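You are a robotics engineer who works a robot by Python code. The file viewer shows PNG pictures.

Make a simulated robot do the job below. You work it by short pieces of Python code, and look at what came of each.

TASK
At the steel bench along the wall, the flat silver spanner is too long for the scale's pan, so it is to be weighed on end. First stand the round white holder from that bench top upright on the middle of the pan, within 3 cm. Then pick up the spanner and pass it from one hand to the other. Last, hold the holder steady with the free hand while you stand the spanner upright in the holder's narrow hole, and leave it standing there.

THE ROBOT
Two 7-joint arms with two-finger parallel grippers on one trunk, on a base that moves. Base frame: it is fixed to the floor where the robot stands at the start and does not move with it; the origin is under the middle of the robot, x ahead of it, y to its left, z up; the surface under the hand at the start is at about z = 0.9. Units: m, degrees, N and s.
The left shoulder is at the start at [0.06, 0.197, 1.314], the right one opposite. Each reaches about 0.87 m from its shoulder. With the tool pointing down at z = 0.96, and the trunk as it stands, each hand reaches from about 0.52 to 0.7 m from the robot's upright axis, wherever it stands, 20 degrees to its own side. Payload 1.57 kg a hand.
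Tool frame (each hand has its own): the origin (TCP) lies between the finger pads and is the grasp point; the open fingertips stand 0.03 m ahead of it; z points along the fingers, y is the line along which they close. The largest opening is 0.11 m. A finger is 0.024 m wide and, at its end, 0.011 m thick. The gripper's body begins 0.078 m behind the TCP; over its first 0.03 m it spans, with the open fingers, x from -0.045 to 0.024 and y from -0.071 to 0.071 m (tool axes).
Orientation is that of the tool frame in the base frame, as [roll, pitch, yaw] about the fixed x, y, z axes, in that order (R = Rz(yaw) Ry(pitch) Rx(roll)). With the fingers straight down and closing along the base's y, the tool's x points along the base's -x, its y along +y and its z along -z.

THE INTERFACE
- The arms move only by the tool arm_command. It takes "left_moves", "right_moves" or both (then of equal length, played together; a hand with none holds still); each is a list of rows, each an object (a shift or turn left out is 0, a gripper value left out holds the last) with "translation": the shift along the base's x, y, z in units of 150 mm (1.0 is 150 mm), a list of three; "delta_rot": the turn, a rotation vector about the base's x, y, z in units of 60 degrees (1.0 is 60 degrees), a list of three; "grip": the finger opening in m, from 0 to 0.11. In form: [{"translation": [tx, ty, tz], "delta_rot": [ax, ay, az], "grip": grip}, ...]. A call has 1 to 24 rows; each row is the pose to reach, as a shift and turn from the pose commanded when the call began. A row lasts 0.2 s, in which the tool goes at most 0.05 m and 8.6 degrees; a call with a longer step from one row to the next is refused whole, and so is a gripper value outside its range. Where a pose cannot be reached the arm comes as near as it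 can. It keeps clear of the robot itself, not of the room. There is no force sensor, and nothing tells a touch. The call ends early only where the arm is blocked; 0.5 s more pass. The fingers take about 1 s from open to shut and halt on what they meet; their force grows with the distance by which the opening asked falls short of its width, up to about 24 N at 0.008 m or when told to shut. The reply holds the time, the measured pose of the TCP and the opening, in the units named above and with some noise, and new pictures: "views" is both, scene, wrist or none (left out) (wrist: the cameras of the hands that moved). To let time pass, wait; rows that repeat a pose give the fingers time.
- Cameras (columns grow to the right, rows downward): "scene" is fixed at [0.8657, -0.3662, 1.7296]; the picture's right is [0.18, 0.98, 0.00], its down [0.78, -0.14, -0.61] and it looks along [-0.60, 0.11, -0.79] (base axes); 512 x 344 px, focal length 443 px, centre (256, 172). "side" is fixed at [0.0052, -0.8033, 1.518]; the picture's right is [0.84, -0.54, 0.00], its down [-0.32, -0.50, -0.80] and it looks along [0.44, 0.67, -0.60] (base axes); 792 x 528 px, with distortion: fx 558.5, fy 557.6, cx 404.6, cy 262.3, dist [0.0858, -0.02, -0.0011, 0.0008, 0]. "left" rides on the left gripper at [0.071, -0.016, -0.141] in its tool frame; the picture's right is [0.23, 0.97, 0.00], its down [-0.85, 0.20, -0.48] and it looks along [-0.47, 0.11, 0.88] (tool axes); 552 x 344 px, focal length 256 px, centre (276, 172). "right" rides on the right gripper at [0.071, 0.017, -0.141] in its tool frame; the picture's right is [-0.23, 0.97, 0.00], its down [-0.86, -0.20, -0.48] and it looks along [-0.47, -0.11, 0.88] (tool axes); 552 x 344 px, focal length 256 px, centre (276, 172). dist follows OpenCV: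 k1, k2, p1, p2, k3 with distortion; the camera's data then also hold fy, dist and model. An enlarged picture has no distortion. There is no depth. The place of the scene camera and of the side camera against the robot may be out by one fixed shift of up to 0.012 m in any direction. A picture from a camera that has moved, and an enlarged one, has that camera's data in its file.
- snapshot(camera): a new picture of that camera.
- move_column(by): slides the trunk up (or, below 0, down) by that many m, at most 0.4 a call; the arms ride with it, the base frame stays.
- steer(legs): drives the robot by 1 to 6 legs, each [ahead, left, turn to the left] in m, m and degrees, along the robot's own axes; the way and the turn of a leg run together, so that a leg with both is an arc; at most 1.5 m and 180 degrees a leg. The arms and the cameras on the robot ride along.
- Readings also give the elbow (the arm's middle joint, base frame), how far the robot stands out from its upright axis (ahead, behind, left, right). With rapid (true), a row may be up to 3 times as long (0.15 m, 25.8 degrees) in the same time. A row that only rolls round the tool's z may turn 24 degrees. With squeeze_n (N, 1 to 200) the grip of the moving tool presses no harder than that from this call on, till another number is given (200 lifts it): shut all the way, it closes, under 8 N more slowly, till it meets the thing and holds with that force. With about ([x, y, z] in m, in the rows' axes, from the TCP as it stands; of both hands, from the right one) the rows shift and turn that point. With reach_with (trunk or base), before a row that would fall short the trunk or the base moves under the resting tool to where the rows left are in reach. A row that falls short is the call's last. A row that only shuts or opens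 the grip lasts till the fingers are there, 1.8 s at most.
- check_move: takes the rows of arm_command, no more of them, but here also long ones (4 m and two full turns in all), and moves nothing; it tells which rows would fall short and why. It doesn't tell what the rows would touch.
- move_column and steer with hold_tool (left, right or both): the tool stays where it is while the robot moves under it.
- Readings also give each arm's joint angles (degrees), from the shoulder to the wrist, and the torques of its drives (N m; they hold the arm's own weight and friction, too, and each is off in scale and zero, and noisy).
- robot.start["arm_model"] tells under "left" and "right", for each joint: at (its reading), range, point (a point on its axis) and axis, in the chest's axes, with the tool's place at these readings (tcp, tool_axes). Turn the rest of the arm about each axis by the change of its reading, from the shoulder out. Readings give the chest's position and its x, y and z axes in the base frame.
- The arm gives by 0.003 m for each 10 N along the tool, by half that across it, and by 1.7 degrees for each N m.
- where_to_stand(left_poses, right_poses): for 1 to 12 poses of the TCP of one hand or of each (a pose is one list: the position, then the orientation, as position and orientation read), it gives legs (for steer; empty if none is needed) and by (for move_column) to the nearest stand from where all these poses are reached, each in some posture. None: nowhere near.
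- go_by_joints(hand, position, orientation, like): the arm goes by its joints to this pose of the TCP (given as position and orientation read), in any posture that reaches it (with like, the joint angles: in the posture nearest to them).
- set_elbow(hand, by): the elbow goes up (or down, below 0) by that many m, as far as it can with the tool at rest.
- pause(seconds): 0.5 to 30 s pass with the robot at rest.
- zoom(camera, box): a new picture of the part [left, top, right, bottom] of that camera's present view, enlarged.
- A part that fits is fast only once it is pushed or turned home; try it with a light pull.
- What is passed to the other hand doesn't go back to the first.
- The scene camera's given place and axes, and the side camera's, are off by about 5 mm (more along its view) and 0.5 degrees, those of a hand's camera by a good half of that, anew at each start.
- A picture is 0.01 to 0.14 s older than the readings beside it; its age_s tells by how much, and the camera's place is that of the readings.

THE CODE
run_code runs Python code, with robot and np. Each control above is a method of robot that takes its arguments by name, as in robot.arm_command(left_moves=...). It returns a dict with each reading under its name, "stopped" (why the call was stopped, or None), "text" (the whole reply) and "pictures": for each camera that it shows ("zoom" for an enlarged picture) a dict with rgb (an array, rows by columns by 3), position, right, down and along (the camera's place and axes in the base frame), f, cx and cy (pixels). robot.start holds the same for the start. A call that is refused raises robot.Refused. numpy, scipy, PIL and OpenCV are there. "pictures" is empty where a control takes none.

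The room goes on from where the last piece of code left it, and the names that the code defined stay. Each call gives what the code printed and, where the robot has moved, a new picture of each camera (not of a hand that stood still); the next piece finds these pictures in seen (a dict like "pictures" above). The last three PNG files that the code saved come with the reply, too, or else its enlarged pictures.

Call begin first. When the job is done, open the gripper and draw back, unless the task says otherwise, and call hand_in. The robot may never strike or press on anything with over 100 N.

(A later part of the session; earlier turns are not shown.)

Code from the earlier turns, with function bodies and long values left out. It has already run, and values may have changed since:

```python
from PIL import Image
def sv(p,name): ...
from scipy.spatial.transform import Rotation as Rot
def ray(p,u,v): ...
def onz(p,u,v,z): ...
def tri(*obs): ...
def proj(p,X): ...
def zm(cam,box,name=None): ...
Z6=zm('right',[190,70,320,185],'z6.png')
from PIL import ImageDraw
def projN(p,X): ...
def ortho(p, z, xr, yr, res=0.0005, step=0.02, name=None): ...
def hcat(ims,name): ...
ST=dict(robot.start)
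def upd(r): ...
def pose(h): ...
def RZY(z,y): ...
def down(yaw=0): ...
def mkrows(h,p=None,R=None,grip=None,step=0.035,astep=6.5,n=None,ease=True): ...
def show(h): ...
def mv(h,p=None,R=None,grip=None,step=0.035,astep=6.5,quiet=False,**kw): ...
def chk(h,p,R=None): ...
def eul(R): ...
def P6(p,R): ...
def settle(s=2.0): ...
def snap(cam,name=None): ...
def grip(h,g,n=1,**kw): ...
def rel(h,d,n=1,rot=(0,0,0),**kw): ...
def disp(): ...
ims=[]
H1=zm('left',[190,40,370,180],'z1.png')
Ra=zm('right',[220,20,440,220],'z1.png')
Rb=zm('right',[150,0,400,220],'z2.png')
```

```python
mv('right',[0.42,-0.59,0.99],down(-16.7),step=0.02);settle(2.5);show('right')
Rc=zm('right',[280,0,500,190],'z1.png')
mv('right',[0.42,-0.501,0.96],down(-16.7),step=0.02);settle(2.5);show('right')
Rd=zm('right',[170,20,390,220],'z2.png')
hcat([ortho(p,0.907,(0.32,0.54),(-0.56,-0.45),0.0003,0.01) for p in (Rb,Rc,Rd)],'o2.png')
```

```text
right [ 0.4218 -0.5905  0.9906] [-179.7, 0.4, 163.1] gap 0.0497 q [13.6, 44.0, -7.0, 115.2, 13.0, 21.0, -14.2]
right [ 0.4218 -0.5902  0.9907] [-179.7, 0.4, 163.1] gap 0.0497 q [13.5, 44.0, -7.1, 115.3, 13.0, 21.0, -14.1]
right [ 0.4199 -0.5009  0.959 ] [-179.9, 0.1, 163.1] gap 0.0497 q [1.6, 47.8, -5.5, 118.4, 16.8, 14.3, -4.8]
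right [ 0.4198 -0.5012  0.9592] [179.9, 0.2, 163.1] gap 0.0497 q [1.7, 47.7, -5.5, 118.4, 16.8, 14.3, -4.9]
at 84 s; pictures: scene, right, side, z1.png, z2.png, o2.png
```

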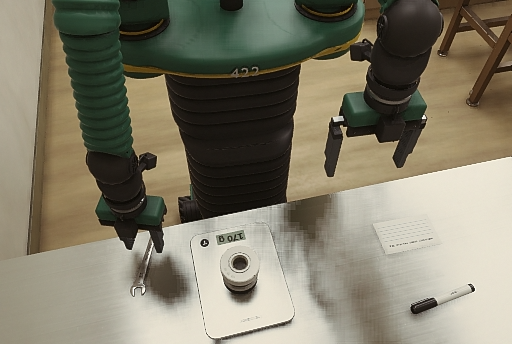

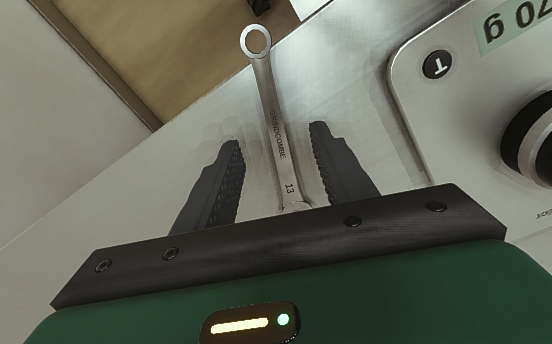

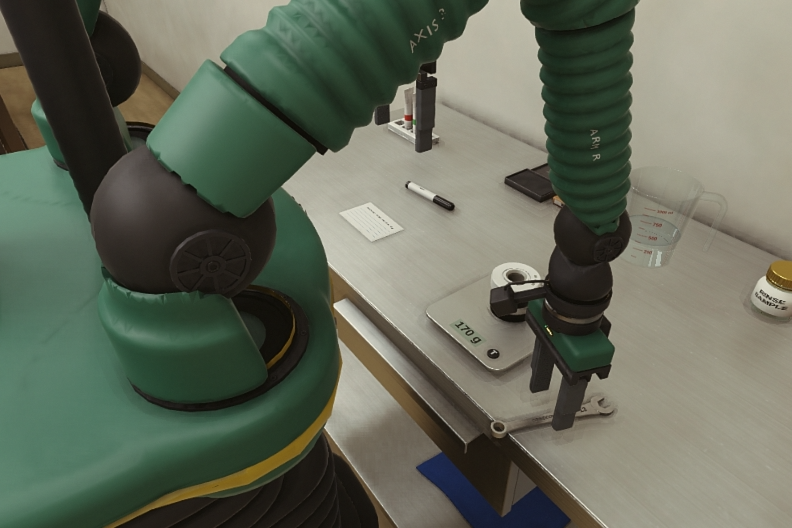

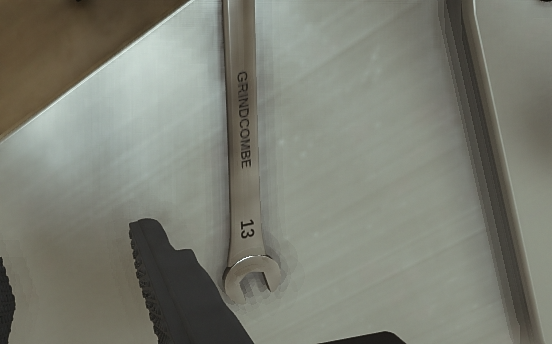

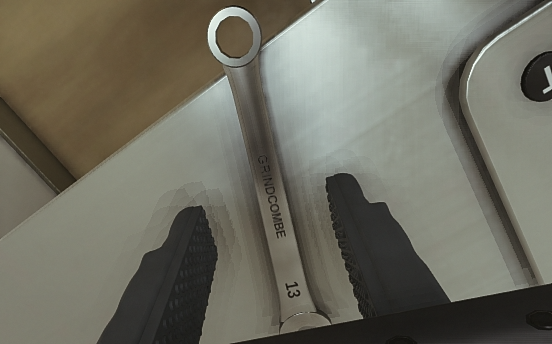

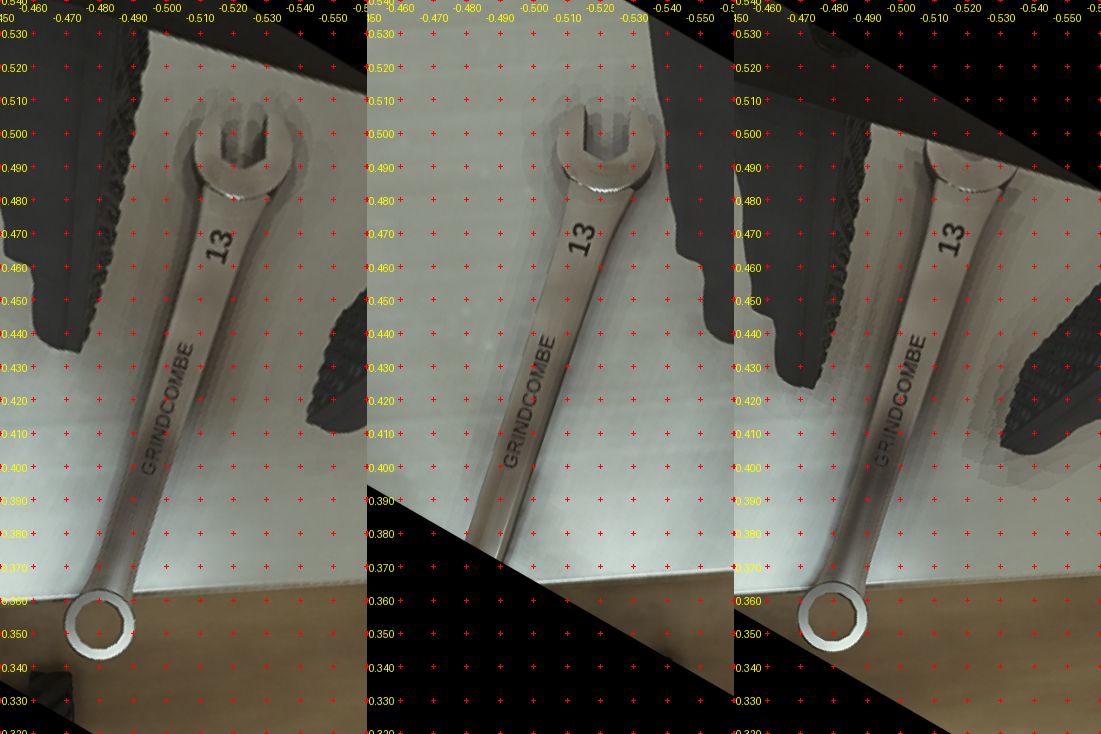

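```python
print(tri((Rb,294,265),(Rc,247,229),(Rd,292,290),(Ra,265,157),(Z6,255,249)))
mv('right',[0.421,-0.4997,0.937],down(-16.7),grip=0.036,step=0.008);settle(1.5);show('right')
zs=[]
z0=pose('right')[0][2]
for i in range(5):
    rel('right',[0,0,-0.0015],1);settle(0.5);p,_=pose('right');print(i,round(z0-0.0015*(i+1),4),p,ST['right_joint torques'])
    if p[2]-(z0-0.0015*(i+1))>0.0016: break
a=zm('side',[500,350,640,460],'z1.png')
a=zm('right',[210,70,350,180],'z2.png')
```

```text
(array([ 0.466 , -0.5151,  0.9107]), [0.0006, 0.0007, 0.0008, 0.0007, 0.0004])
right [ 0.4232 -0.5     0.9374] [-180.0, -0.6, 163.6] gap 0.0355 q [2.0, 51.9, -4.8, 115.7, 16.8, 13.5, -5.1]
right [ 0.4228 -0.4999  0.9374] [179.9, -0.5, 163.6] gap 0.0355 q [2.0, 51.9, -4.8, 115.8, 16.8, 13.3, -5.1]
0 0.9359 [ 0.4219 -0.5004  0.9355] [-0.26, -14.32, -0.58, -2.09, -0.07, -0.04, 0.04]
1 0.9344 [ 0.4205 -0.5012  0.9347] [-0.32, -14.72, -0.34, -1.67, -0.04, -0.03, 0.0]
2 0.9329 [ 0.42   -0.4993  0.9335] [-0.27, -14.47, -0.8, -1.89, -0.06, -0.03, 0.03]
3 0.9314 [ 0.4202 -0.4992  0.9314] [-0.44, -14.12, -0.58, -1.58, -0.05, -0.04, 0.05]
4 0.9299 [ 0.4223 -0.4996  0.9295] [-0.55, -14.33, -0.4, -1.59, -0.05, 0.03, 0.05]
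at 92 s; pictures: scene, right, side, z1.png, z2.png
```

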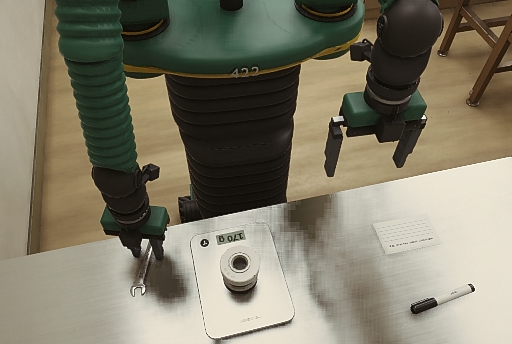

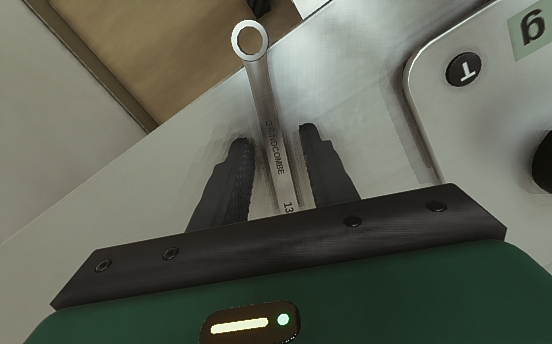

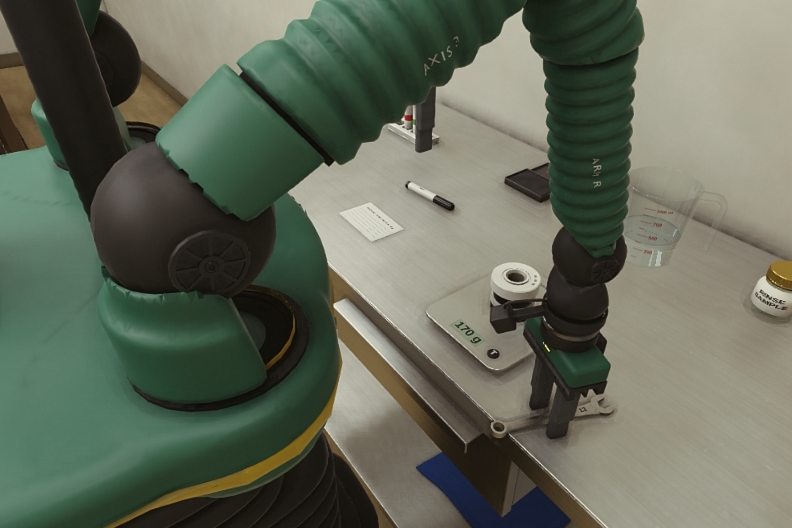

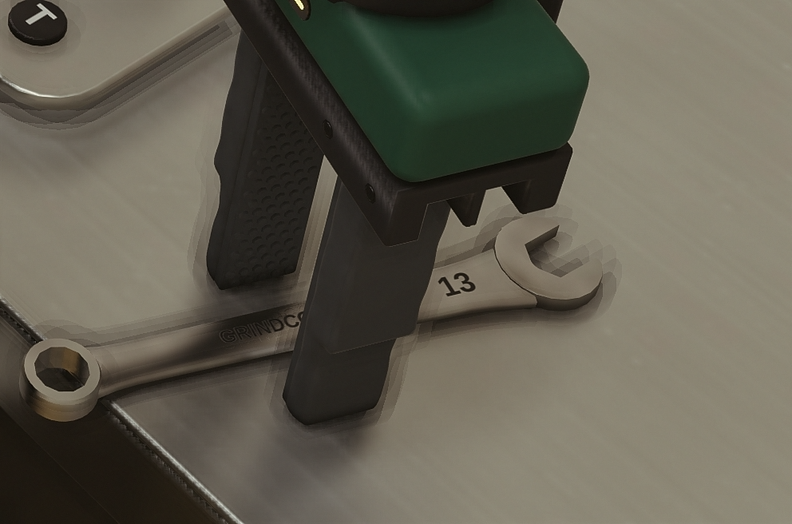

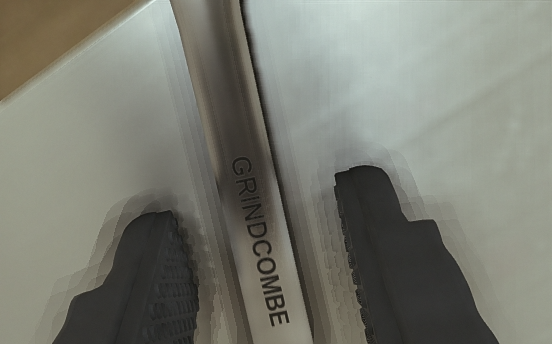

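```python
z0=0.9297
for i in range(4):
    rel('right',[0,0,-0.001],1);settle(0.6);p,_=pose('right');print(i,round(z0-0.001*(i+1),4),p,ST['right_joint torques'])
    if p[2]-(z0-0.001*(i+1))>0.0014: break
a=zm('side',[520,380,610,450],'z1.png')
```

```text
0 0.9287 [ 0.4223 -0.4994  0.9295] [-1.09, -12.85, 0.34, -1.26, 0.08, -0.01, 0.01]
1 0.9277 [ 0.4222 -0.4994  0.9295] [-0.48, -11.82, -0.24, -1.3, -0.07, -0.04, 0.0]
at 94 s; pictures: scene, side, z1.png
```

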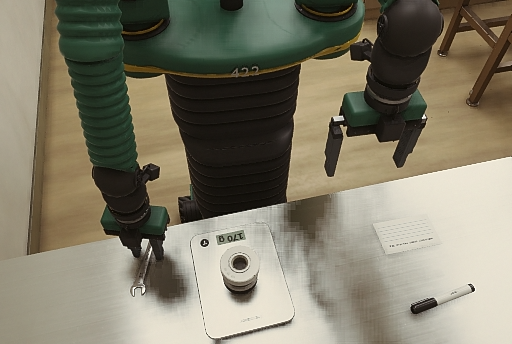

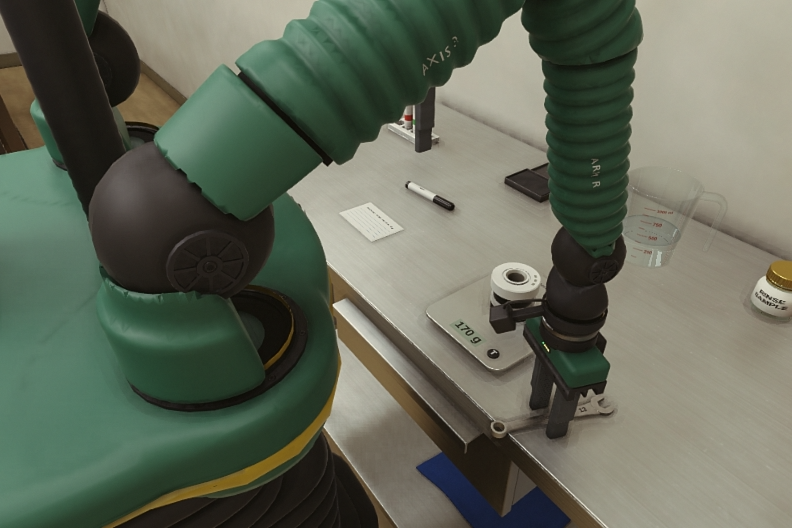

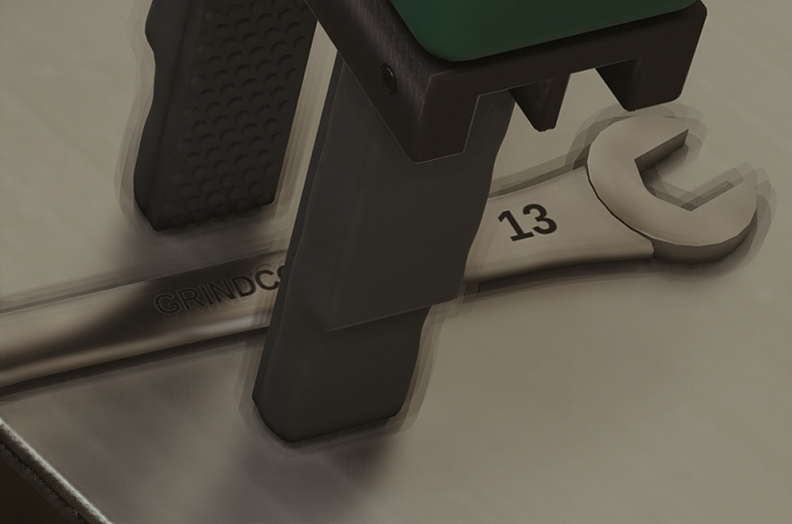

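```python
rel('right',[0,0,0.0022],1);settle(0.5);show('right')
grip('right',0.02);grip('right',0.0,n=3)
G0=zm('right',[190,0,370,220])
rel('right',[0,0,0.02],5);settle(1);show('right')
G1=zm('right',[190,0,370,220])
hcat([Image.fromarray(G0['rgb']),Image.fromarray(G1['rgb'])],'z2.png')
a=zm('side',[480,340,640,460],'z1.png')
```

```text
right [ 0.4223 -0.4995  0.9295] [179.9, -0.6, 163.6] gap 0.0355 q [2.4, 53.2, -4.4, 115.2, 16.8, 12.7, -5.2]
right [ 0.4222 -0.4993  0.9295] [179.9, -0.7, 163.6] gap 0.0204 q [2.4, 53.2, -4.4, 115.2, 16.8, 12.7, -5.2]
right [ 0.4219 -0.4991  0.9295] [-180.0, -0.1, 163.6] gap 0.0125 q [2.6, 53.0, -4.2, 115.7, 16.9, 11.8, -5.3]
right [ 0.4214 -0.4993  0.9504] [-179.9, -0.1, 163.6] gap 0.0125 q [1.8, 49.4, -5.1, 117.3, 16.6, 14.0, -4.9]
at 99 s; pictures: scene, right, side, z2.png, z1.png
```

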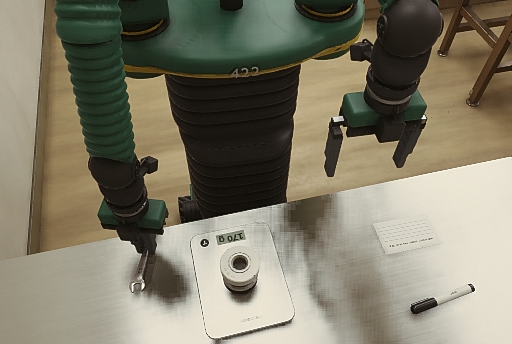

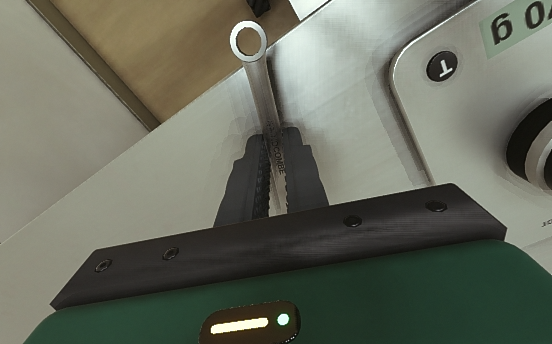

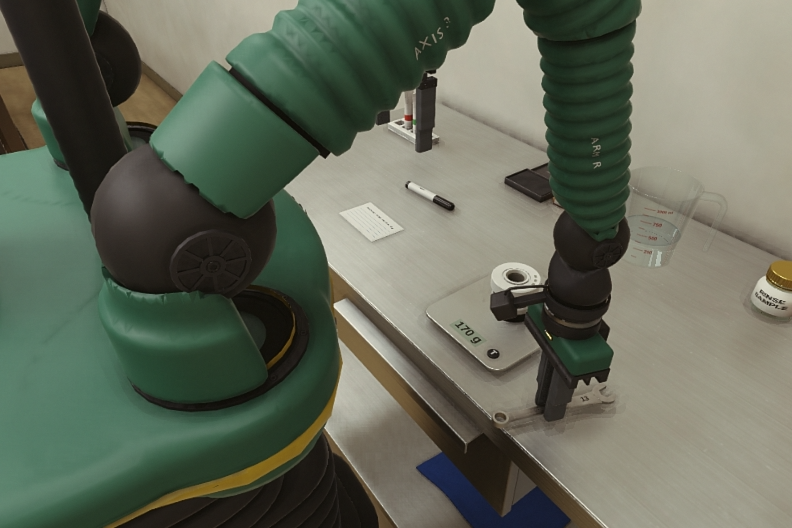

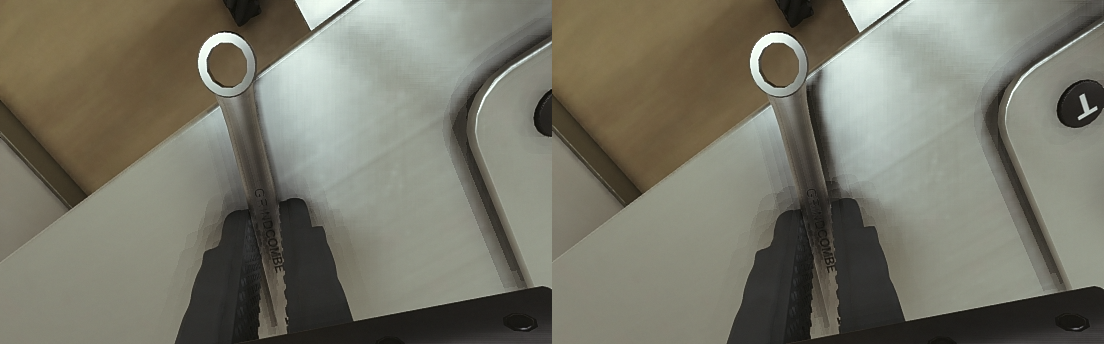

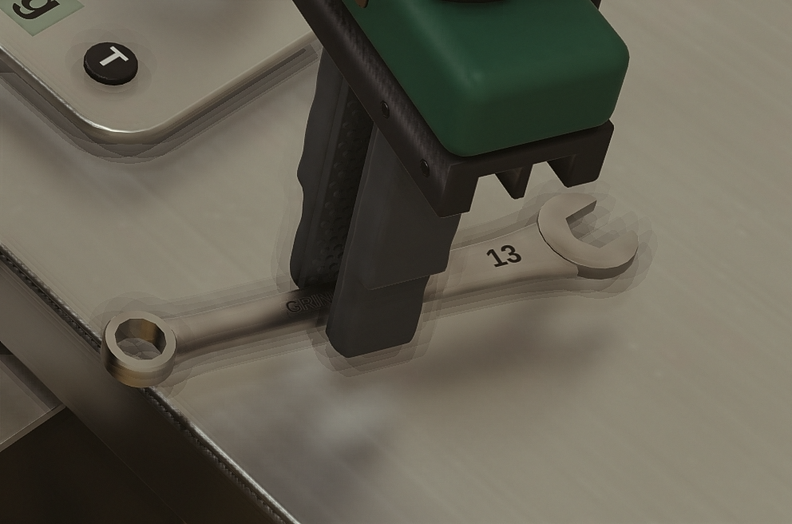

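```python
Rr=Rot.from_euler('x',45,degrees=True)*down(90)
Rl=Rot.from_euler('x',-45,degrees=True)*down(0)
pr=np.array([0.47,-0.47,1.12])
head=pr+Rr.apply([-0.078,0,0.0265]);print(head)
print(chk('left',head,Rl));print(chk('left',head-Rl.apply([0,0,0.1]),Rl))
mv('right',[0.47,-0.52,1.09],down(-16.7),step=0.02)
print(chk('right',[0.47,-0.52,1.09],down(90)))
mv('right',[0.47,-0.52,1.09],down(90),astep=6)
print(chk('right',pr,Rr))
```

```text
[ 0.47   -0.3961  1.1564]
every row is in reach
every row is in reach
right [ 0.4701 -0.5198  1.0903] [179.9, -0.1, 163.1] gap 0.0125 q [-3.7, 33.4, -14.9, 109.3, 13.2, 39.0, -2.4]
every row is in reach
right [ 0.4697 -0.5212  1.0891] [-179.7, -0.1, -90.1] gap 0.0125 q [18.1, 33.0, 11.9, 109.7, -10.6, 38.0, -89.9]
every row is in reach
at 105 s; pictures: scene, right, side
```

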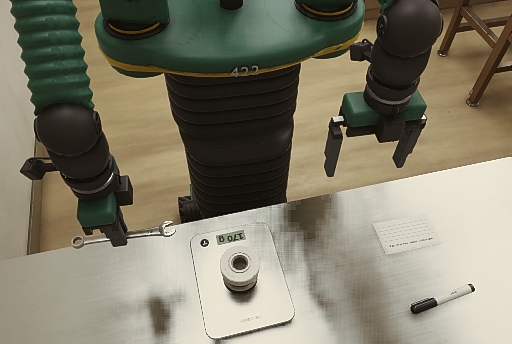

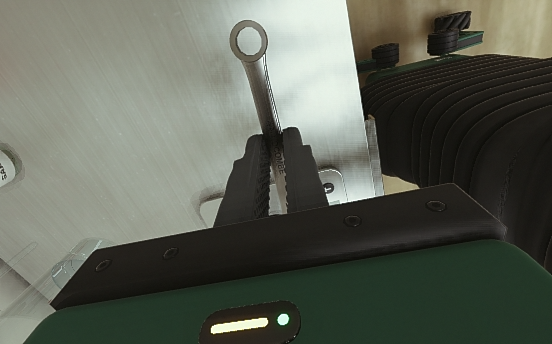

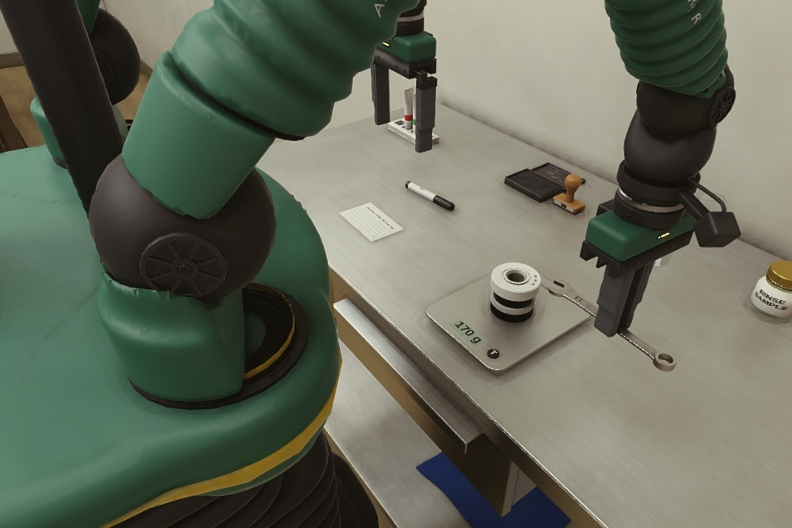

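```python
mv('right',pr,Rr,step=0.02,astep=5)
mv('left',head-Rl.apply([0,0,0.10]),Rl,grip=0.05,step=0.025,astep=5)
settle(3);show('right');show('left');print(ST['right_elbow'],ST['left_elbow'],ST['stands out'])
La=zm('left',[190,60,370,200],'z1.png')
Sa=zm('scene',[60,80,300,260],'z2.png')
Sb=zm('side',[440,100,700,330],'z3.png')
```

```text
right [ 0.4715 -0.4683  1.1195] [-179.7, 45.4, -89.7] gap 0.0125 q [50.8, 49.0, 36.4, 100.7, 18.3, 55.9, -123.9]
left [ 0.4718 -0.3237  1.2262] [-135.2, -0.3, 179.8] gap 0.0496 q [4.5, 26.9, 20.1, 106.1, 49.0, 48.8, -20.6]
right [ 0.4715 -0.4682  1.1195] [-179.7, 45.4, -89.7] gap 0.0125 q [50.8, 49.0, 36.4, 100.8, 18.3, 55.9, -123.9]
left [ 0.472  -0.3234  1.2262] [-135.1, -0.3, 179.9] gap 0.0496 q [4.6, 26.9, 20.2, 106.1, 49.0, 48.8, -20.6]
[0.2313, -0.6405, 1.4957] [0.2277, -0.0628, 1.5776] [0.531, 0.307, 0.288, 0.454]
at 113 s; pictures: scene, right, left, side, z1.png, z2.png, z3.png
```

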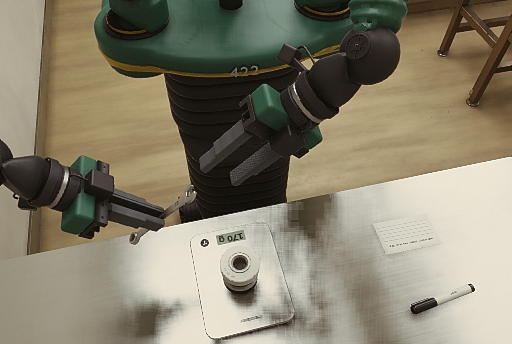

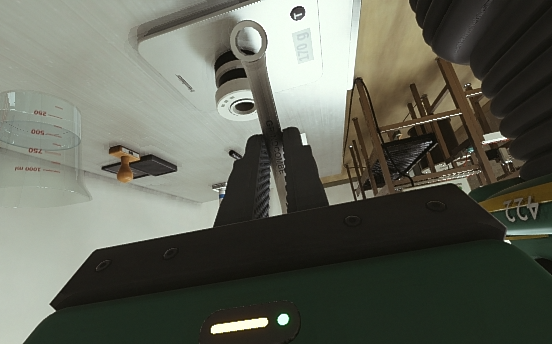

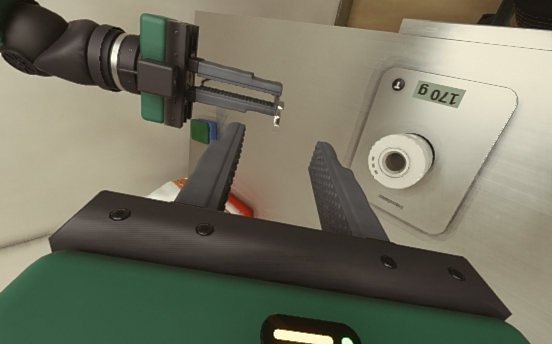

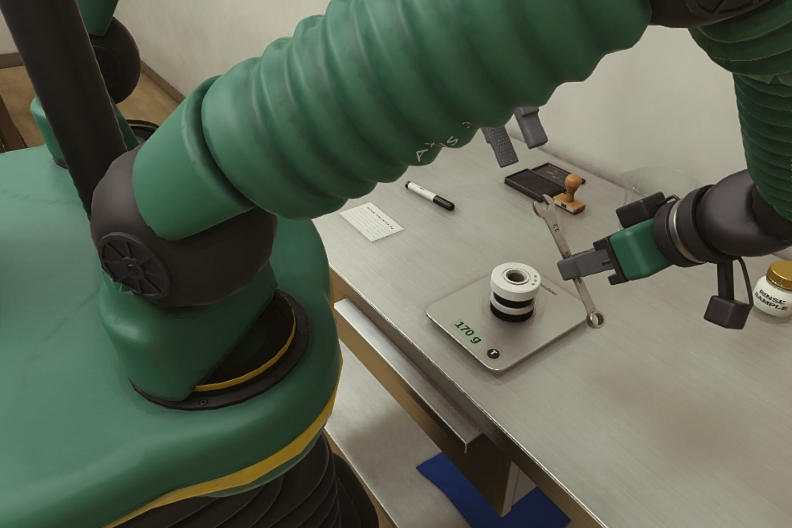

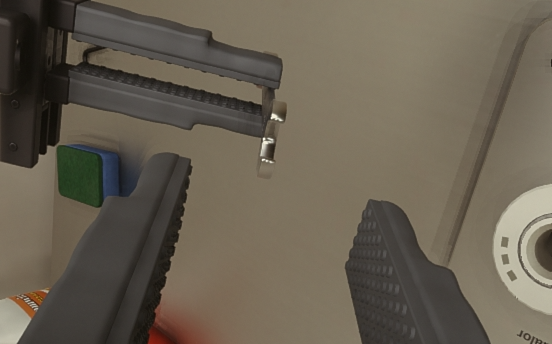

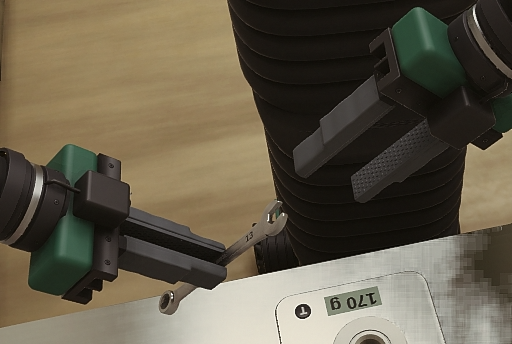

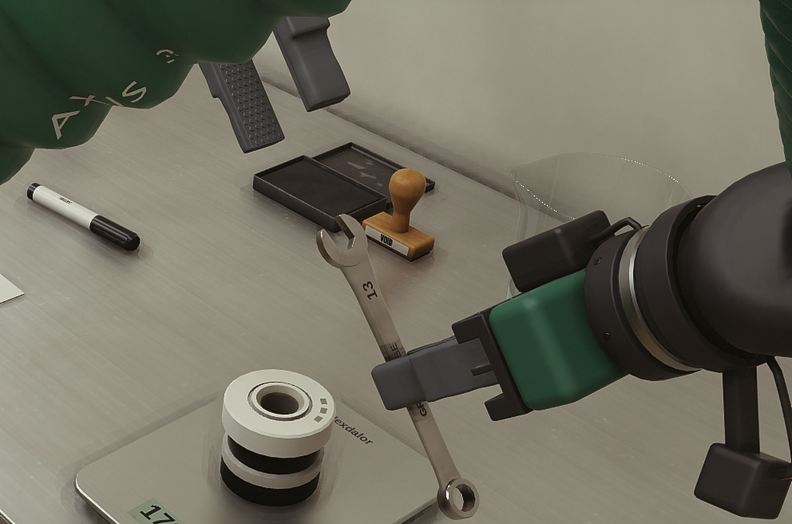

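```python
def overlay(p,pts,name=None,col=(255,0,0)):
    im=Image.fromarray(p['rgb']).copy();d=ImageDraw.Draw(im)
    for X in pts:
        u,v=proj(p,X);d.line([(u-3,v),(u+3,v)],fill=col);d.line([(u,v-3),(u,v+3)],fill=col)
    if name:im.save(name)
    return im
def T(h,v):
    p,R=pose(h);return p+R.apply(v)
def inT(h,X):
    p,R=pose(h);return R.inv().apply(np.array(X)-p)
def sp_pts():
    return [T('right',v) for v in ([0.0715,0,0.0265],[-0.078,0,0.0265],[-0.078,0.015,0.0265],[-0.078,-0.015,0.0265],[0,0,0.0265])]
print('head in left',inT('left',sp_pts()[1]))
pl=sp_pts()[1]-Rl.apply([0,0,0.05])
mv('left',pl,Rl,step=0.012);settle(2);show('left');show('right')
Lb=zm('left',[230,80,330,160])
tips=[T('left',[sx*0.012,sy*0.025,0.03]) for sx in(-1,1) for sy in (-1,1)]
overlay(Lb,sp_pts()+tips,'z1.png')
Sa=zm('scene',[120,150,240,250]);overlay(Sa,sp_pts()+tips,'z2.png')
Sb=zm('side',[480,130,640,260]);overlay(Sb,sp_pts()+tips,'z3.png')
print('head in left',inT('left',sp_pts()[1]))
```

```text
head in left [ 0.0003 -0.0012  0.0997]
left [ 0.4706 -0.3613  1.1912] [-135.1, 0.2, 179.9] gap 0.0496 q [1.0, 32.2, 22.1, 105.8, 51.2, 41.4, -22.3]
left [ 0.4702 -0.3614  1.1913] [-135.1, 0.2, 179.9] gap 0.0496 q [1.0, 32.2, 22.2, 105.9, 51.3, 41.3, -22.3]
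right [ 0.4715 -0.4682  1.1195] [-179.7, 45.4, -89.7] gap 0.0125 q [50.8, 48.9, 36.4, 100.8, 18.3, 55.9, -123.9]
head in left [-0.001   0.0011  0.0481]
at 117 s; pictures: scene, left, side, z1.png, z2.png, z3.png
```

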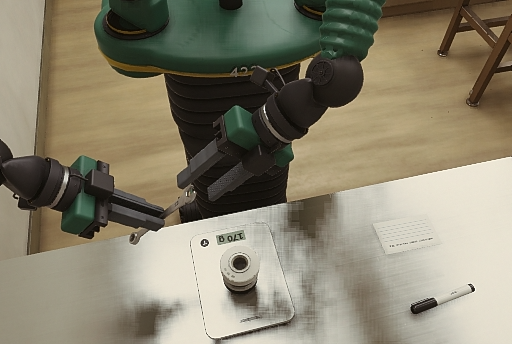

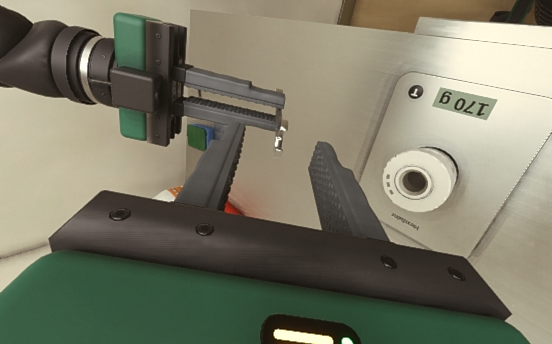

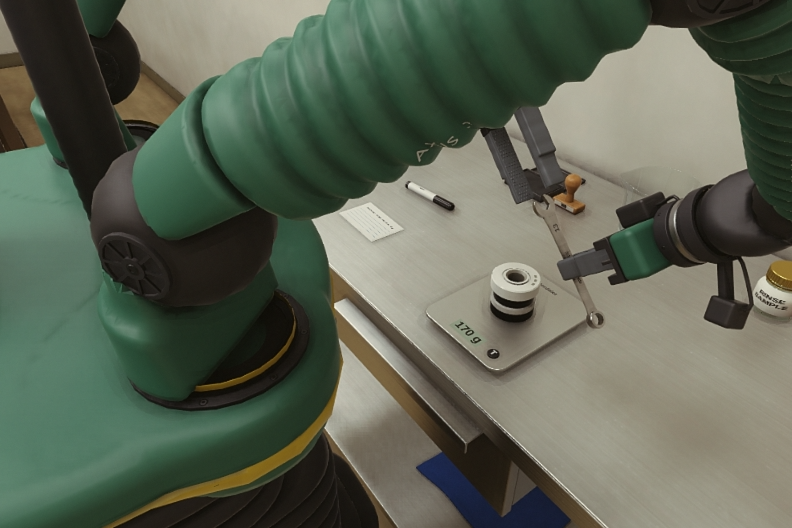

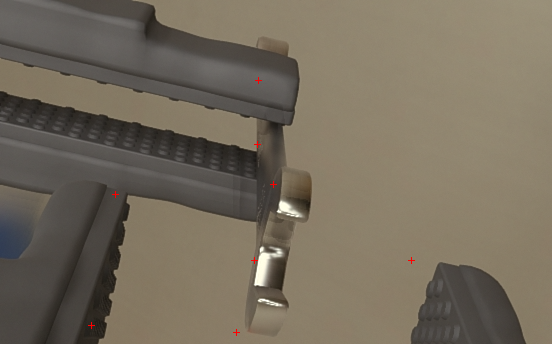

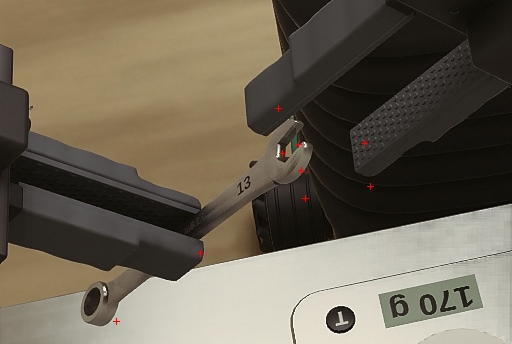

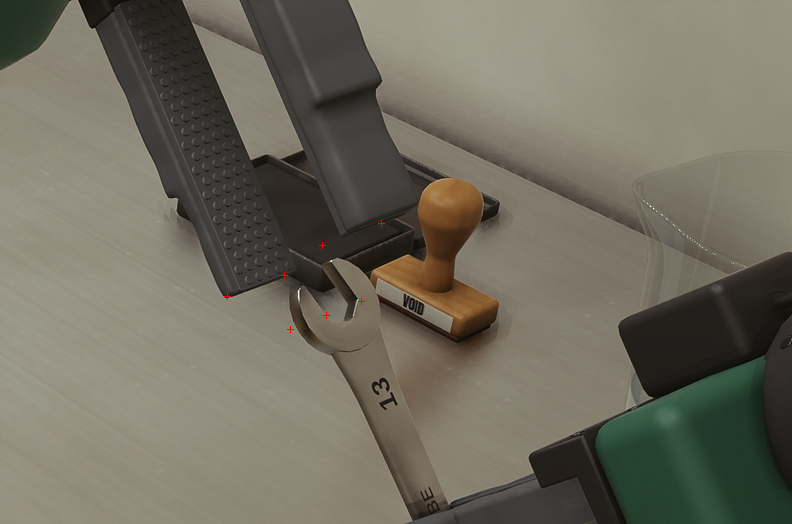

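```python
pl=sp_pts()[1]-Rl.apply([0,0,0.005])
mv('left',pl,Rl,step=0.01);grip('left',0.018);settle(2);show('left');show('right')
print('head in left',inT('left',sp_pts()[1]))
Lb=zm('left',[220,90,340,200],'z1.png')
Sa=zm('scene',[120,150,240,250],'z2.png')
Sb=zm('side',[480,130,640,260],'z3.png')
```

```text
left [ 0.4721 -0.3909  1.1578] [-135.1, 0.2, 179.8] gap 0.0496 q [-2.1, 38.2, 23.4, 103.6, 52.5, 36.0, -23.6]
left [ 0.4716 -0.3908  1.1582] [-135.3, 0.0, 179.7] gap 0.0176 q [-2.1, 38.1, 23.3, 103.6, 52.4, 36.1, -23.4]
left [ 0.4716 -0.3907  1.1583] [-135.3, 0.0, 179.7] gap 0.0176 q [-2.1, 38.1, 23.3, 103.6, 52.4, 36.1, -23.4]
right [ 0.4715 -0.4682  1.1195] [-179.7, 45.4, -89.7] gap 0.0125 q [50.8, 48.9, 36.4, 100.8, 18.3, 55.9, -123.9]
head in left [ 0.0003 -0.0014  0.004 ]
at 121 s; pictures: scene, left, side, z1.png, z2.png, z3.png
```

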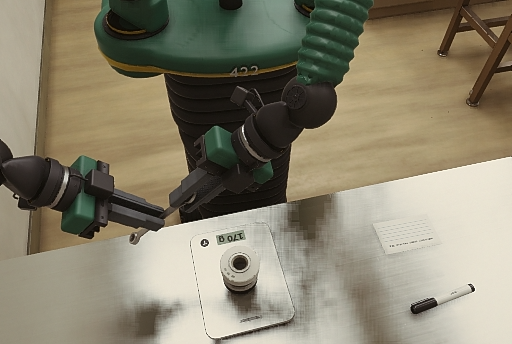

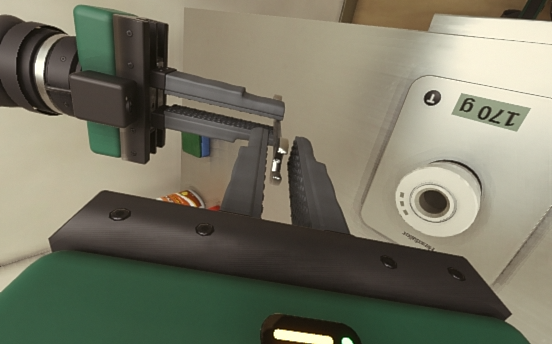

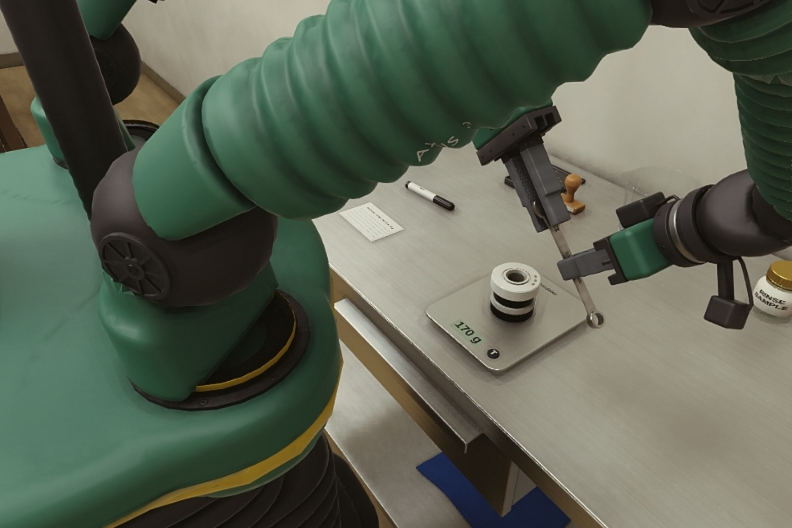

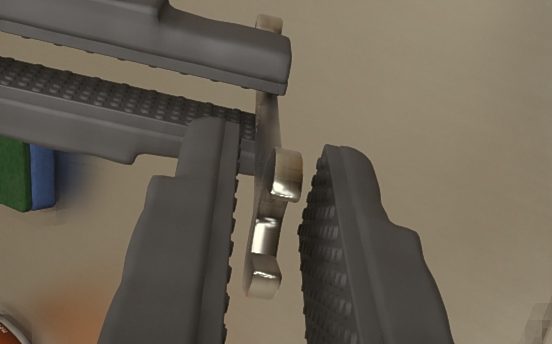

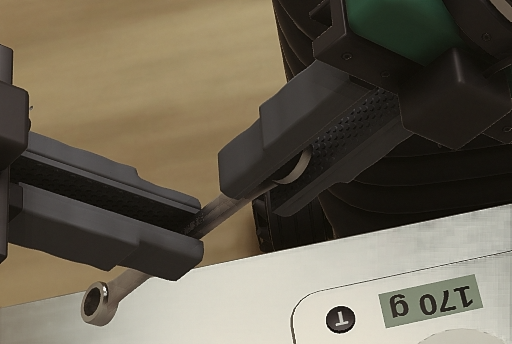

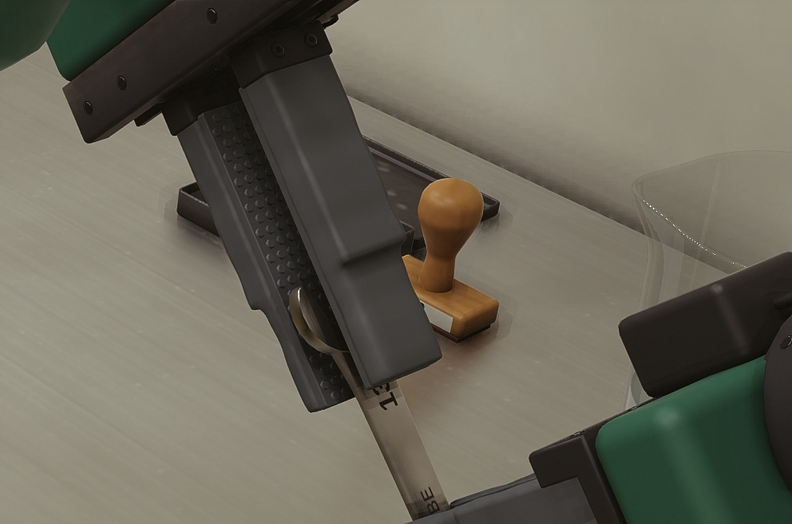

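```python
rel('left',Rl.apply([0,-0.001,0]),1)
grip('left',0.010);grip('left',0.0,n=4);settle(0.5);show('left');show('right')
Lb=zm('left',[220,90,340,200],'z1.png')
Sb=zm('side',[480,160,640,340],'z3.png')
```

```text
left [ 0.4718 -0.3914  1.158 ] [-134.7, 0.0, 179.7] gap 0.009 q [-1.8, 38.4, 23.6, 103.6, 52.8, 36.1, -23.9]
left [ 0.4709 -0.3903  1.1585] [-134.7, -0.1, 179.8] gap 0.0053 q [-1.8, 38.3, 23.6, 103.7, 52.8, 36.1, -23.7]
left [ 0.4709 -0.3903  1.1585] [-134.7, -0.1, 179.8] gap 0.0053 q [-1.8, 38.3, 23.6, 103.7, 52.8, 36.1, -23.7]
right [ 0.4714 -0.4682  1.1195] [-179.7, 45.4, -89.7] gap 0.0125 q [50.9, 48.9, 36.5, 100.9, 18.4, 55.8, -124.0]
at 123 s; pictures: scene, left, side, z1.png, z3.png
```

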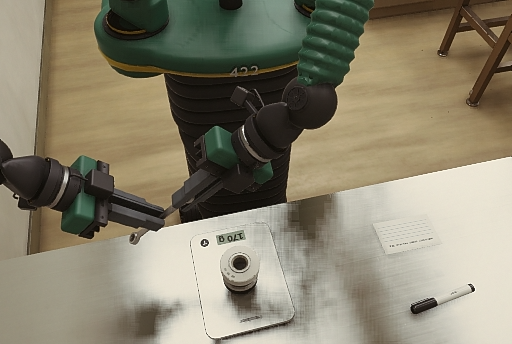

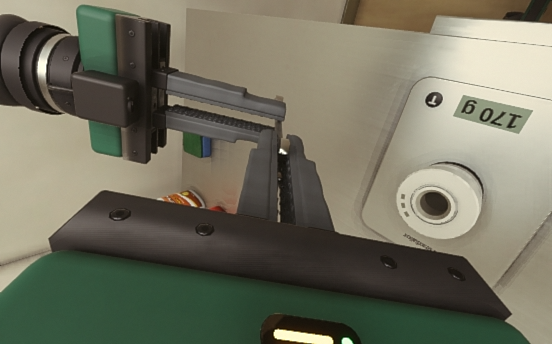

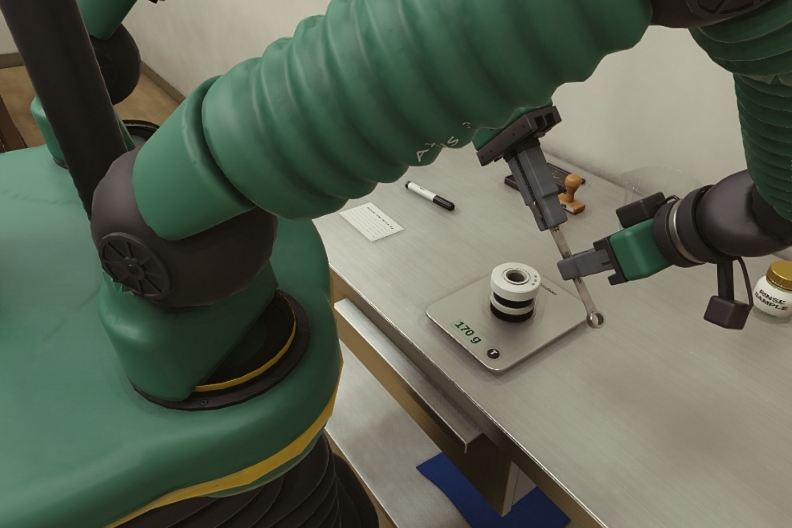

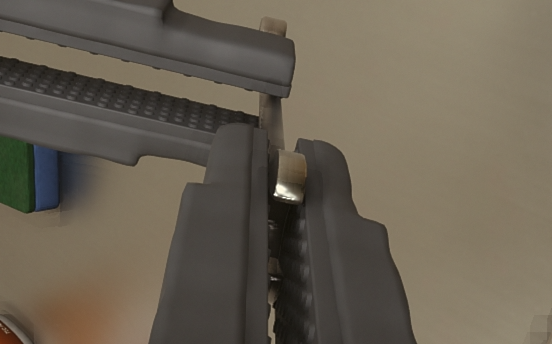

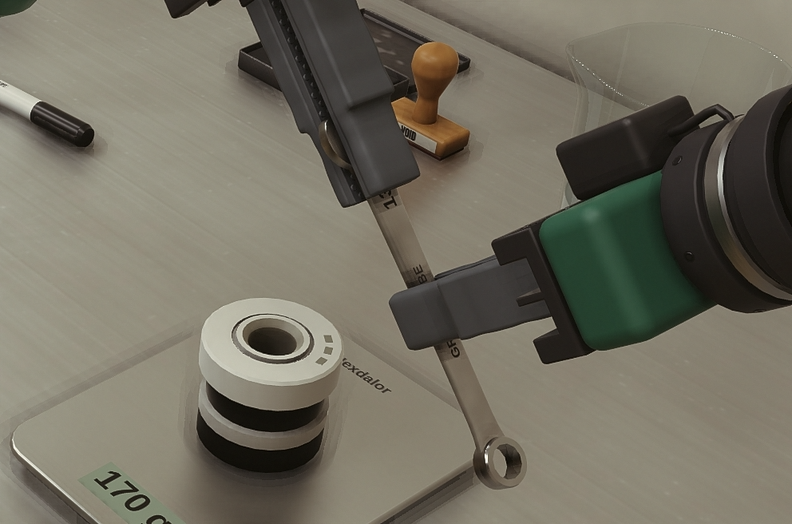

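```python
grip('right',0.045,n=2);settle(0.5)
Lc=zm('left',[220,90,340,200])
rel('right',Rr.apply([0,0,-0.06]),5);settle(1.5);show('left');show('right')
Ld=zm('left',[220,90,340,200])
hcat([Image.fromarray(Lc['rgb']),Image.fromarray(Ld['rgb'])],'z1.png')
Sb=zm('side',[480,160,640,340],'z3.png')
```

```text
right [ 0.471  -0.4679  1.12  ] [-179.8, 45.0, -89.8] gap 0.0447 q [50.6, 48.5, 36.4, 101.1, 18.2, 55.7, -123.6]
left [ 0.4711 -0.3904  1.1584] [-134.7, -0.2, 179.8] gap 0.0053 q [-1.9, 38.3, 23.5, 103.5, 52.6, 36.2, -23.6]
right [ 0.4706 -0.5119  1.1627] [-179.8, 45.0, -89.8] gap 0.0447 q [54.5, 45.1, 36.3, 96.1, 17.4, 65.5, -123.2]
at 128 s; pictures: scene, right, side, z1.png, z3.png
```

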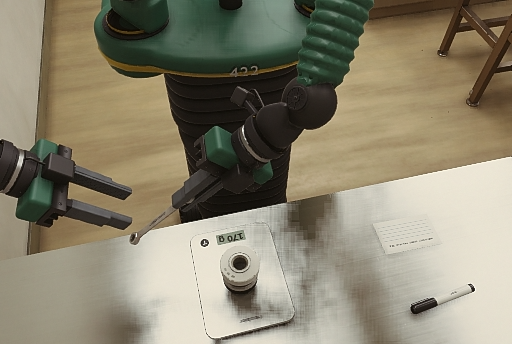

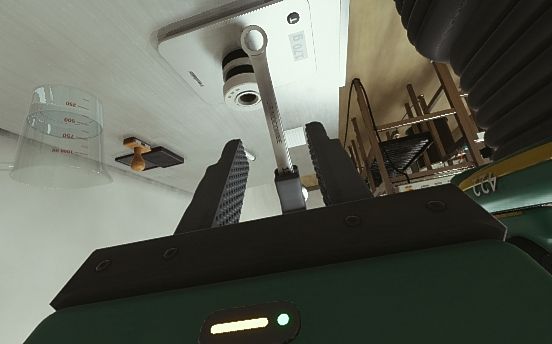

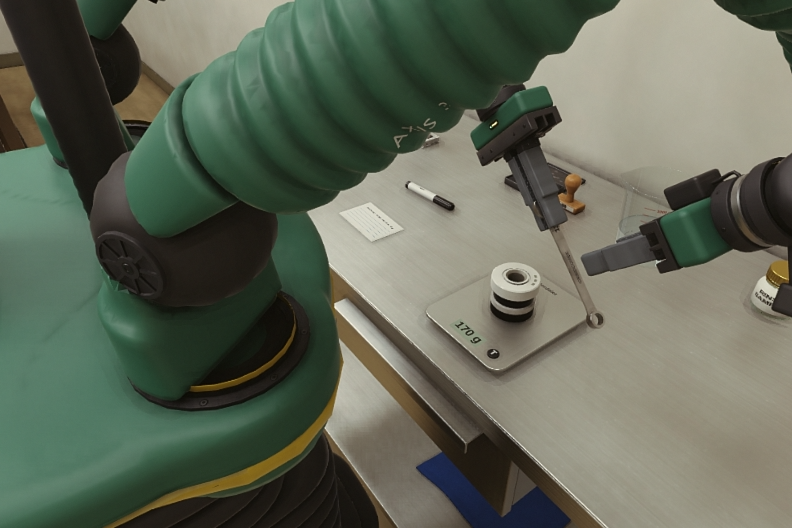

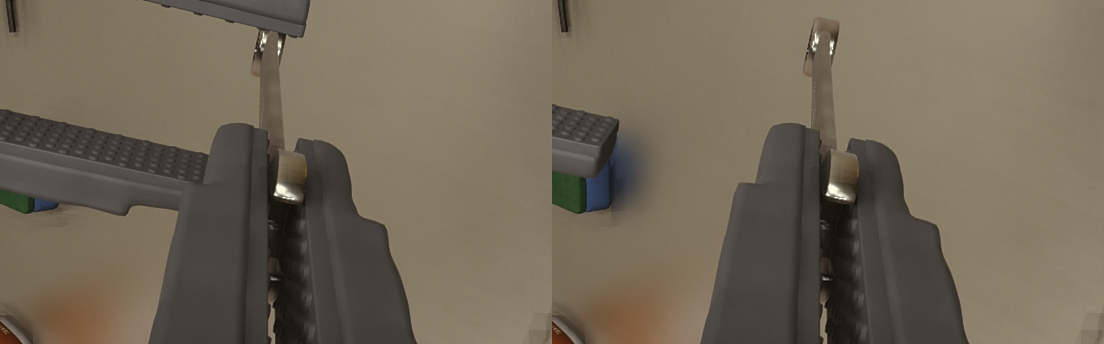

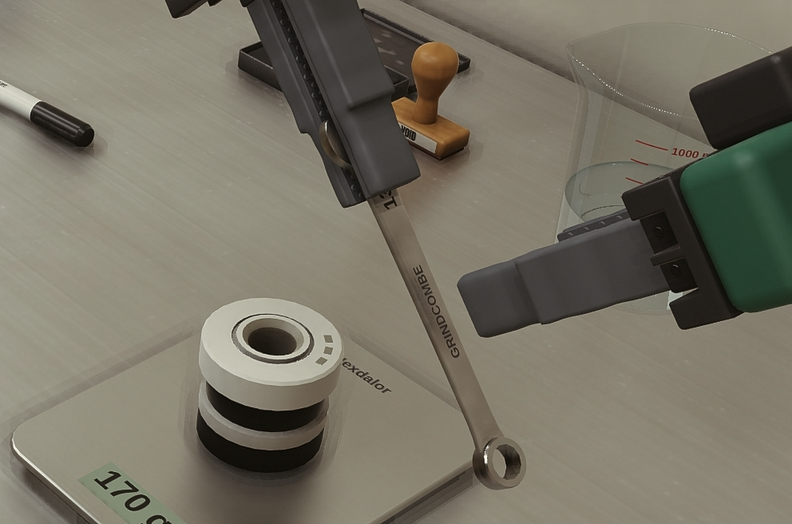

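```python
Re=zm('right',[200,10,360,220],'z1.png'); Tl_e=pose('left')
mv('right',[0.46,-0.56,1.17],Rr,step=0.025)
mv('left',[0.49,-0.25,1.21],down(),step=0.015,astep=4)
mv('right',[0.46,-0.56,1.15],down(0),grip=0.11,astep=6.5)
def side_R(phi,th):
    phi,th=np.radians([phi,th])
    return RZY([np.cos(phi)*np.cos(th),np.sin(phi)*np.cos(th),-np.sin(th)],[np.sin(phi),-np.cos(phi),0])
Rs=side_R(80,22)
hc=np.array([0.5113,-0.3215,0.975])
print(Rs.as_matrix())
mv('right',[0.47,-0.54,1.13],down(-100),astep=6.5)
print(chk('right',hc-Rs.apply([0,0,0.13]),Rs));print(chk('right',hc,Rs))
```

```text
right [ 0.4622 -0.5598  1.1715] [179.5, 45.0, -90.3] gap 0.0447 q [57.6, 46.4, 34.7, 90.7, 15.2, 72.2, -124.9]
left [ 0.4901 -0.2484  1.2113] [180.0, 0.3, -180.0] gap 0.0053 q [-27.0, 27.7, -5.4, 91.0, 2.8, 60.9, 21.1]
right [ 0.4568 -0.5589  1.1475] [-179.6, 0.1, -179.9] gap 0.1095 q [15.3, 24.5, 1.9, 109.5, -1.6, 45.7, -12.9]
[[ 0.065   0.9848  0.161 ]
 [ 0.3689 -0.1736  0.9131]
 [ 0.9272  0.     -0.3746]]
right [ 0.4707 -0.5412  1.1302] [179.6, -0.3, 80.0] gap 0.1095 q [-4.7, 29.2, -19.6, 108.0, 13.9, 44.6, 77.3]
every row is in reach
every row is in reach
at 139 s; pictures: scene, right, left, side, z1.png
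```

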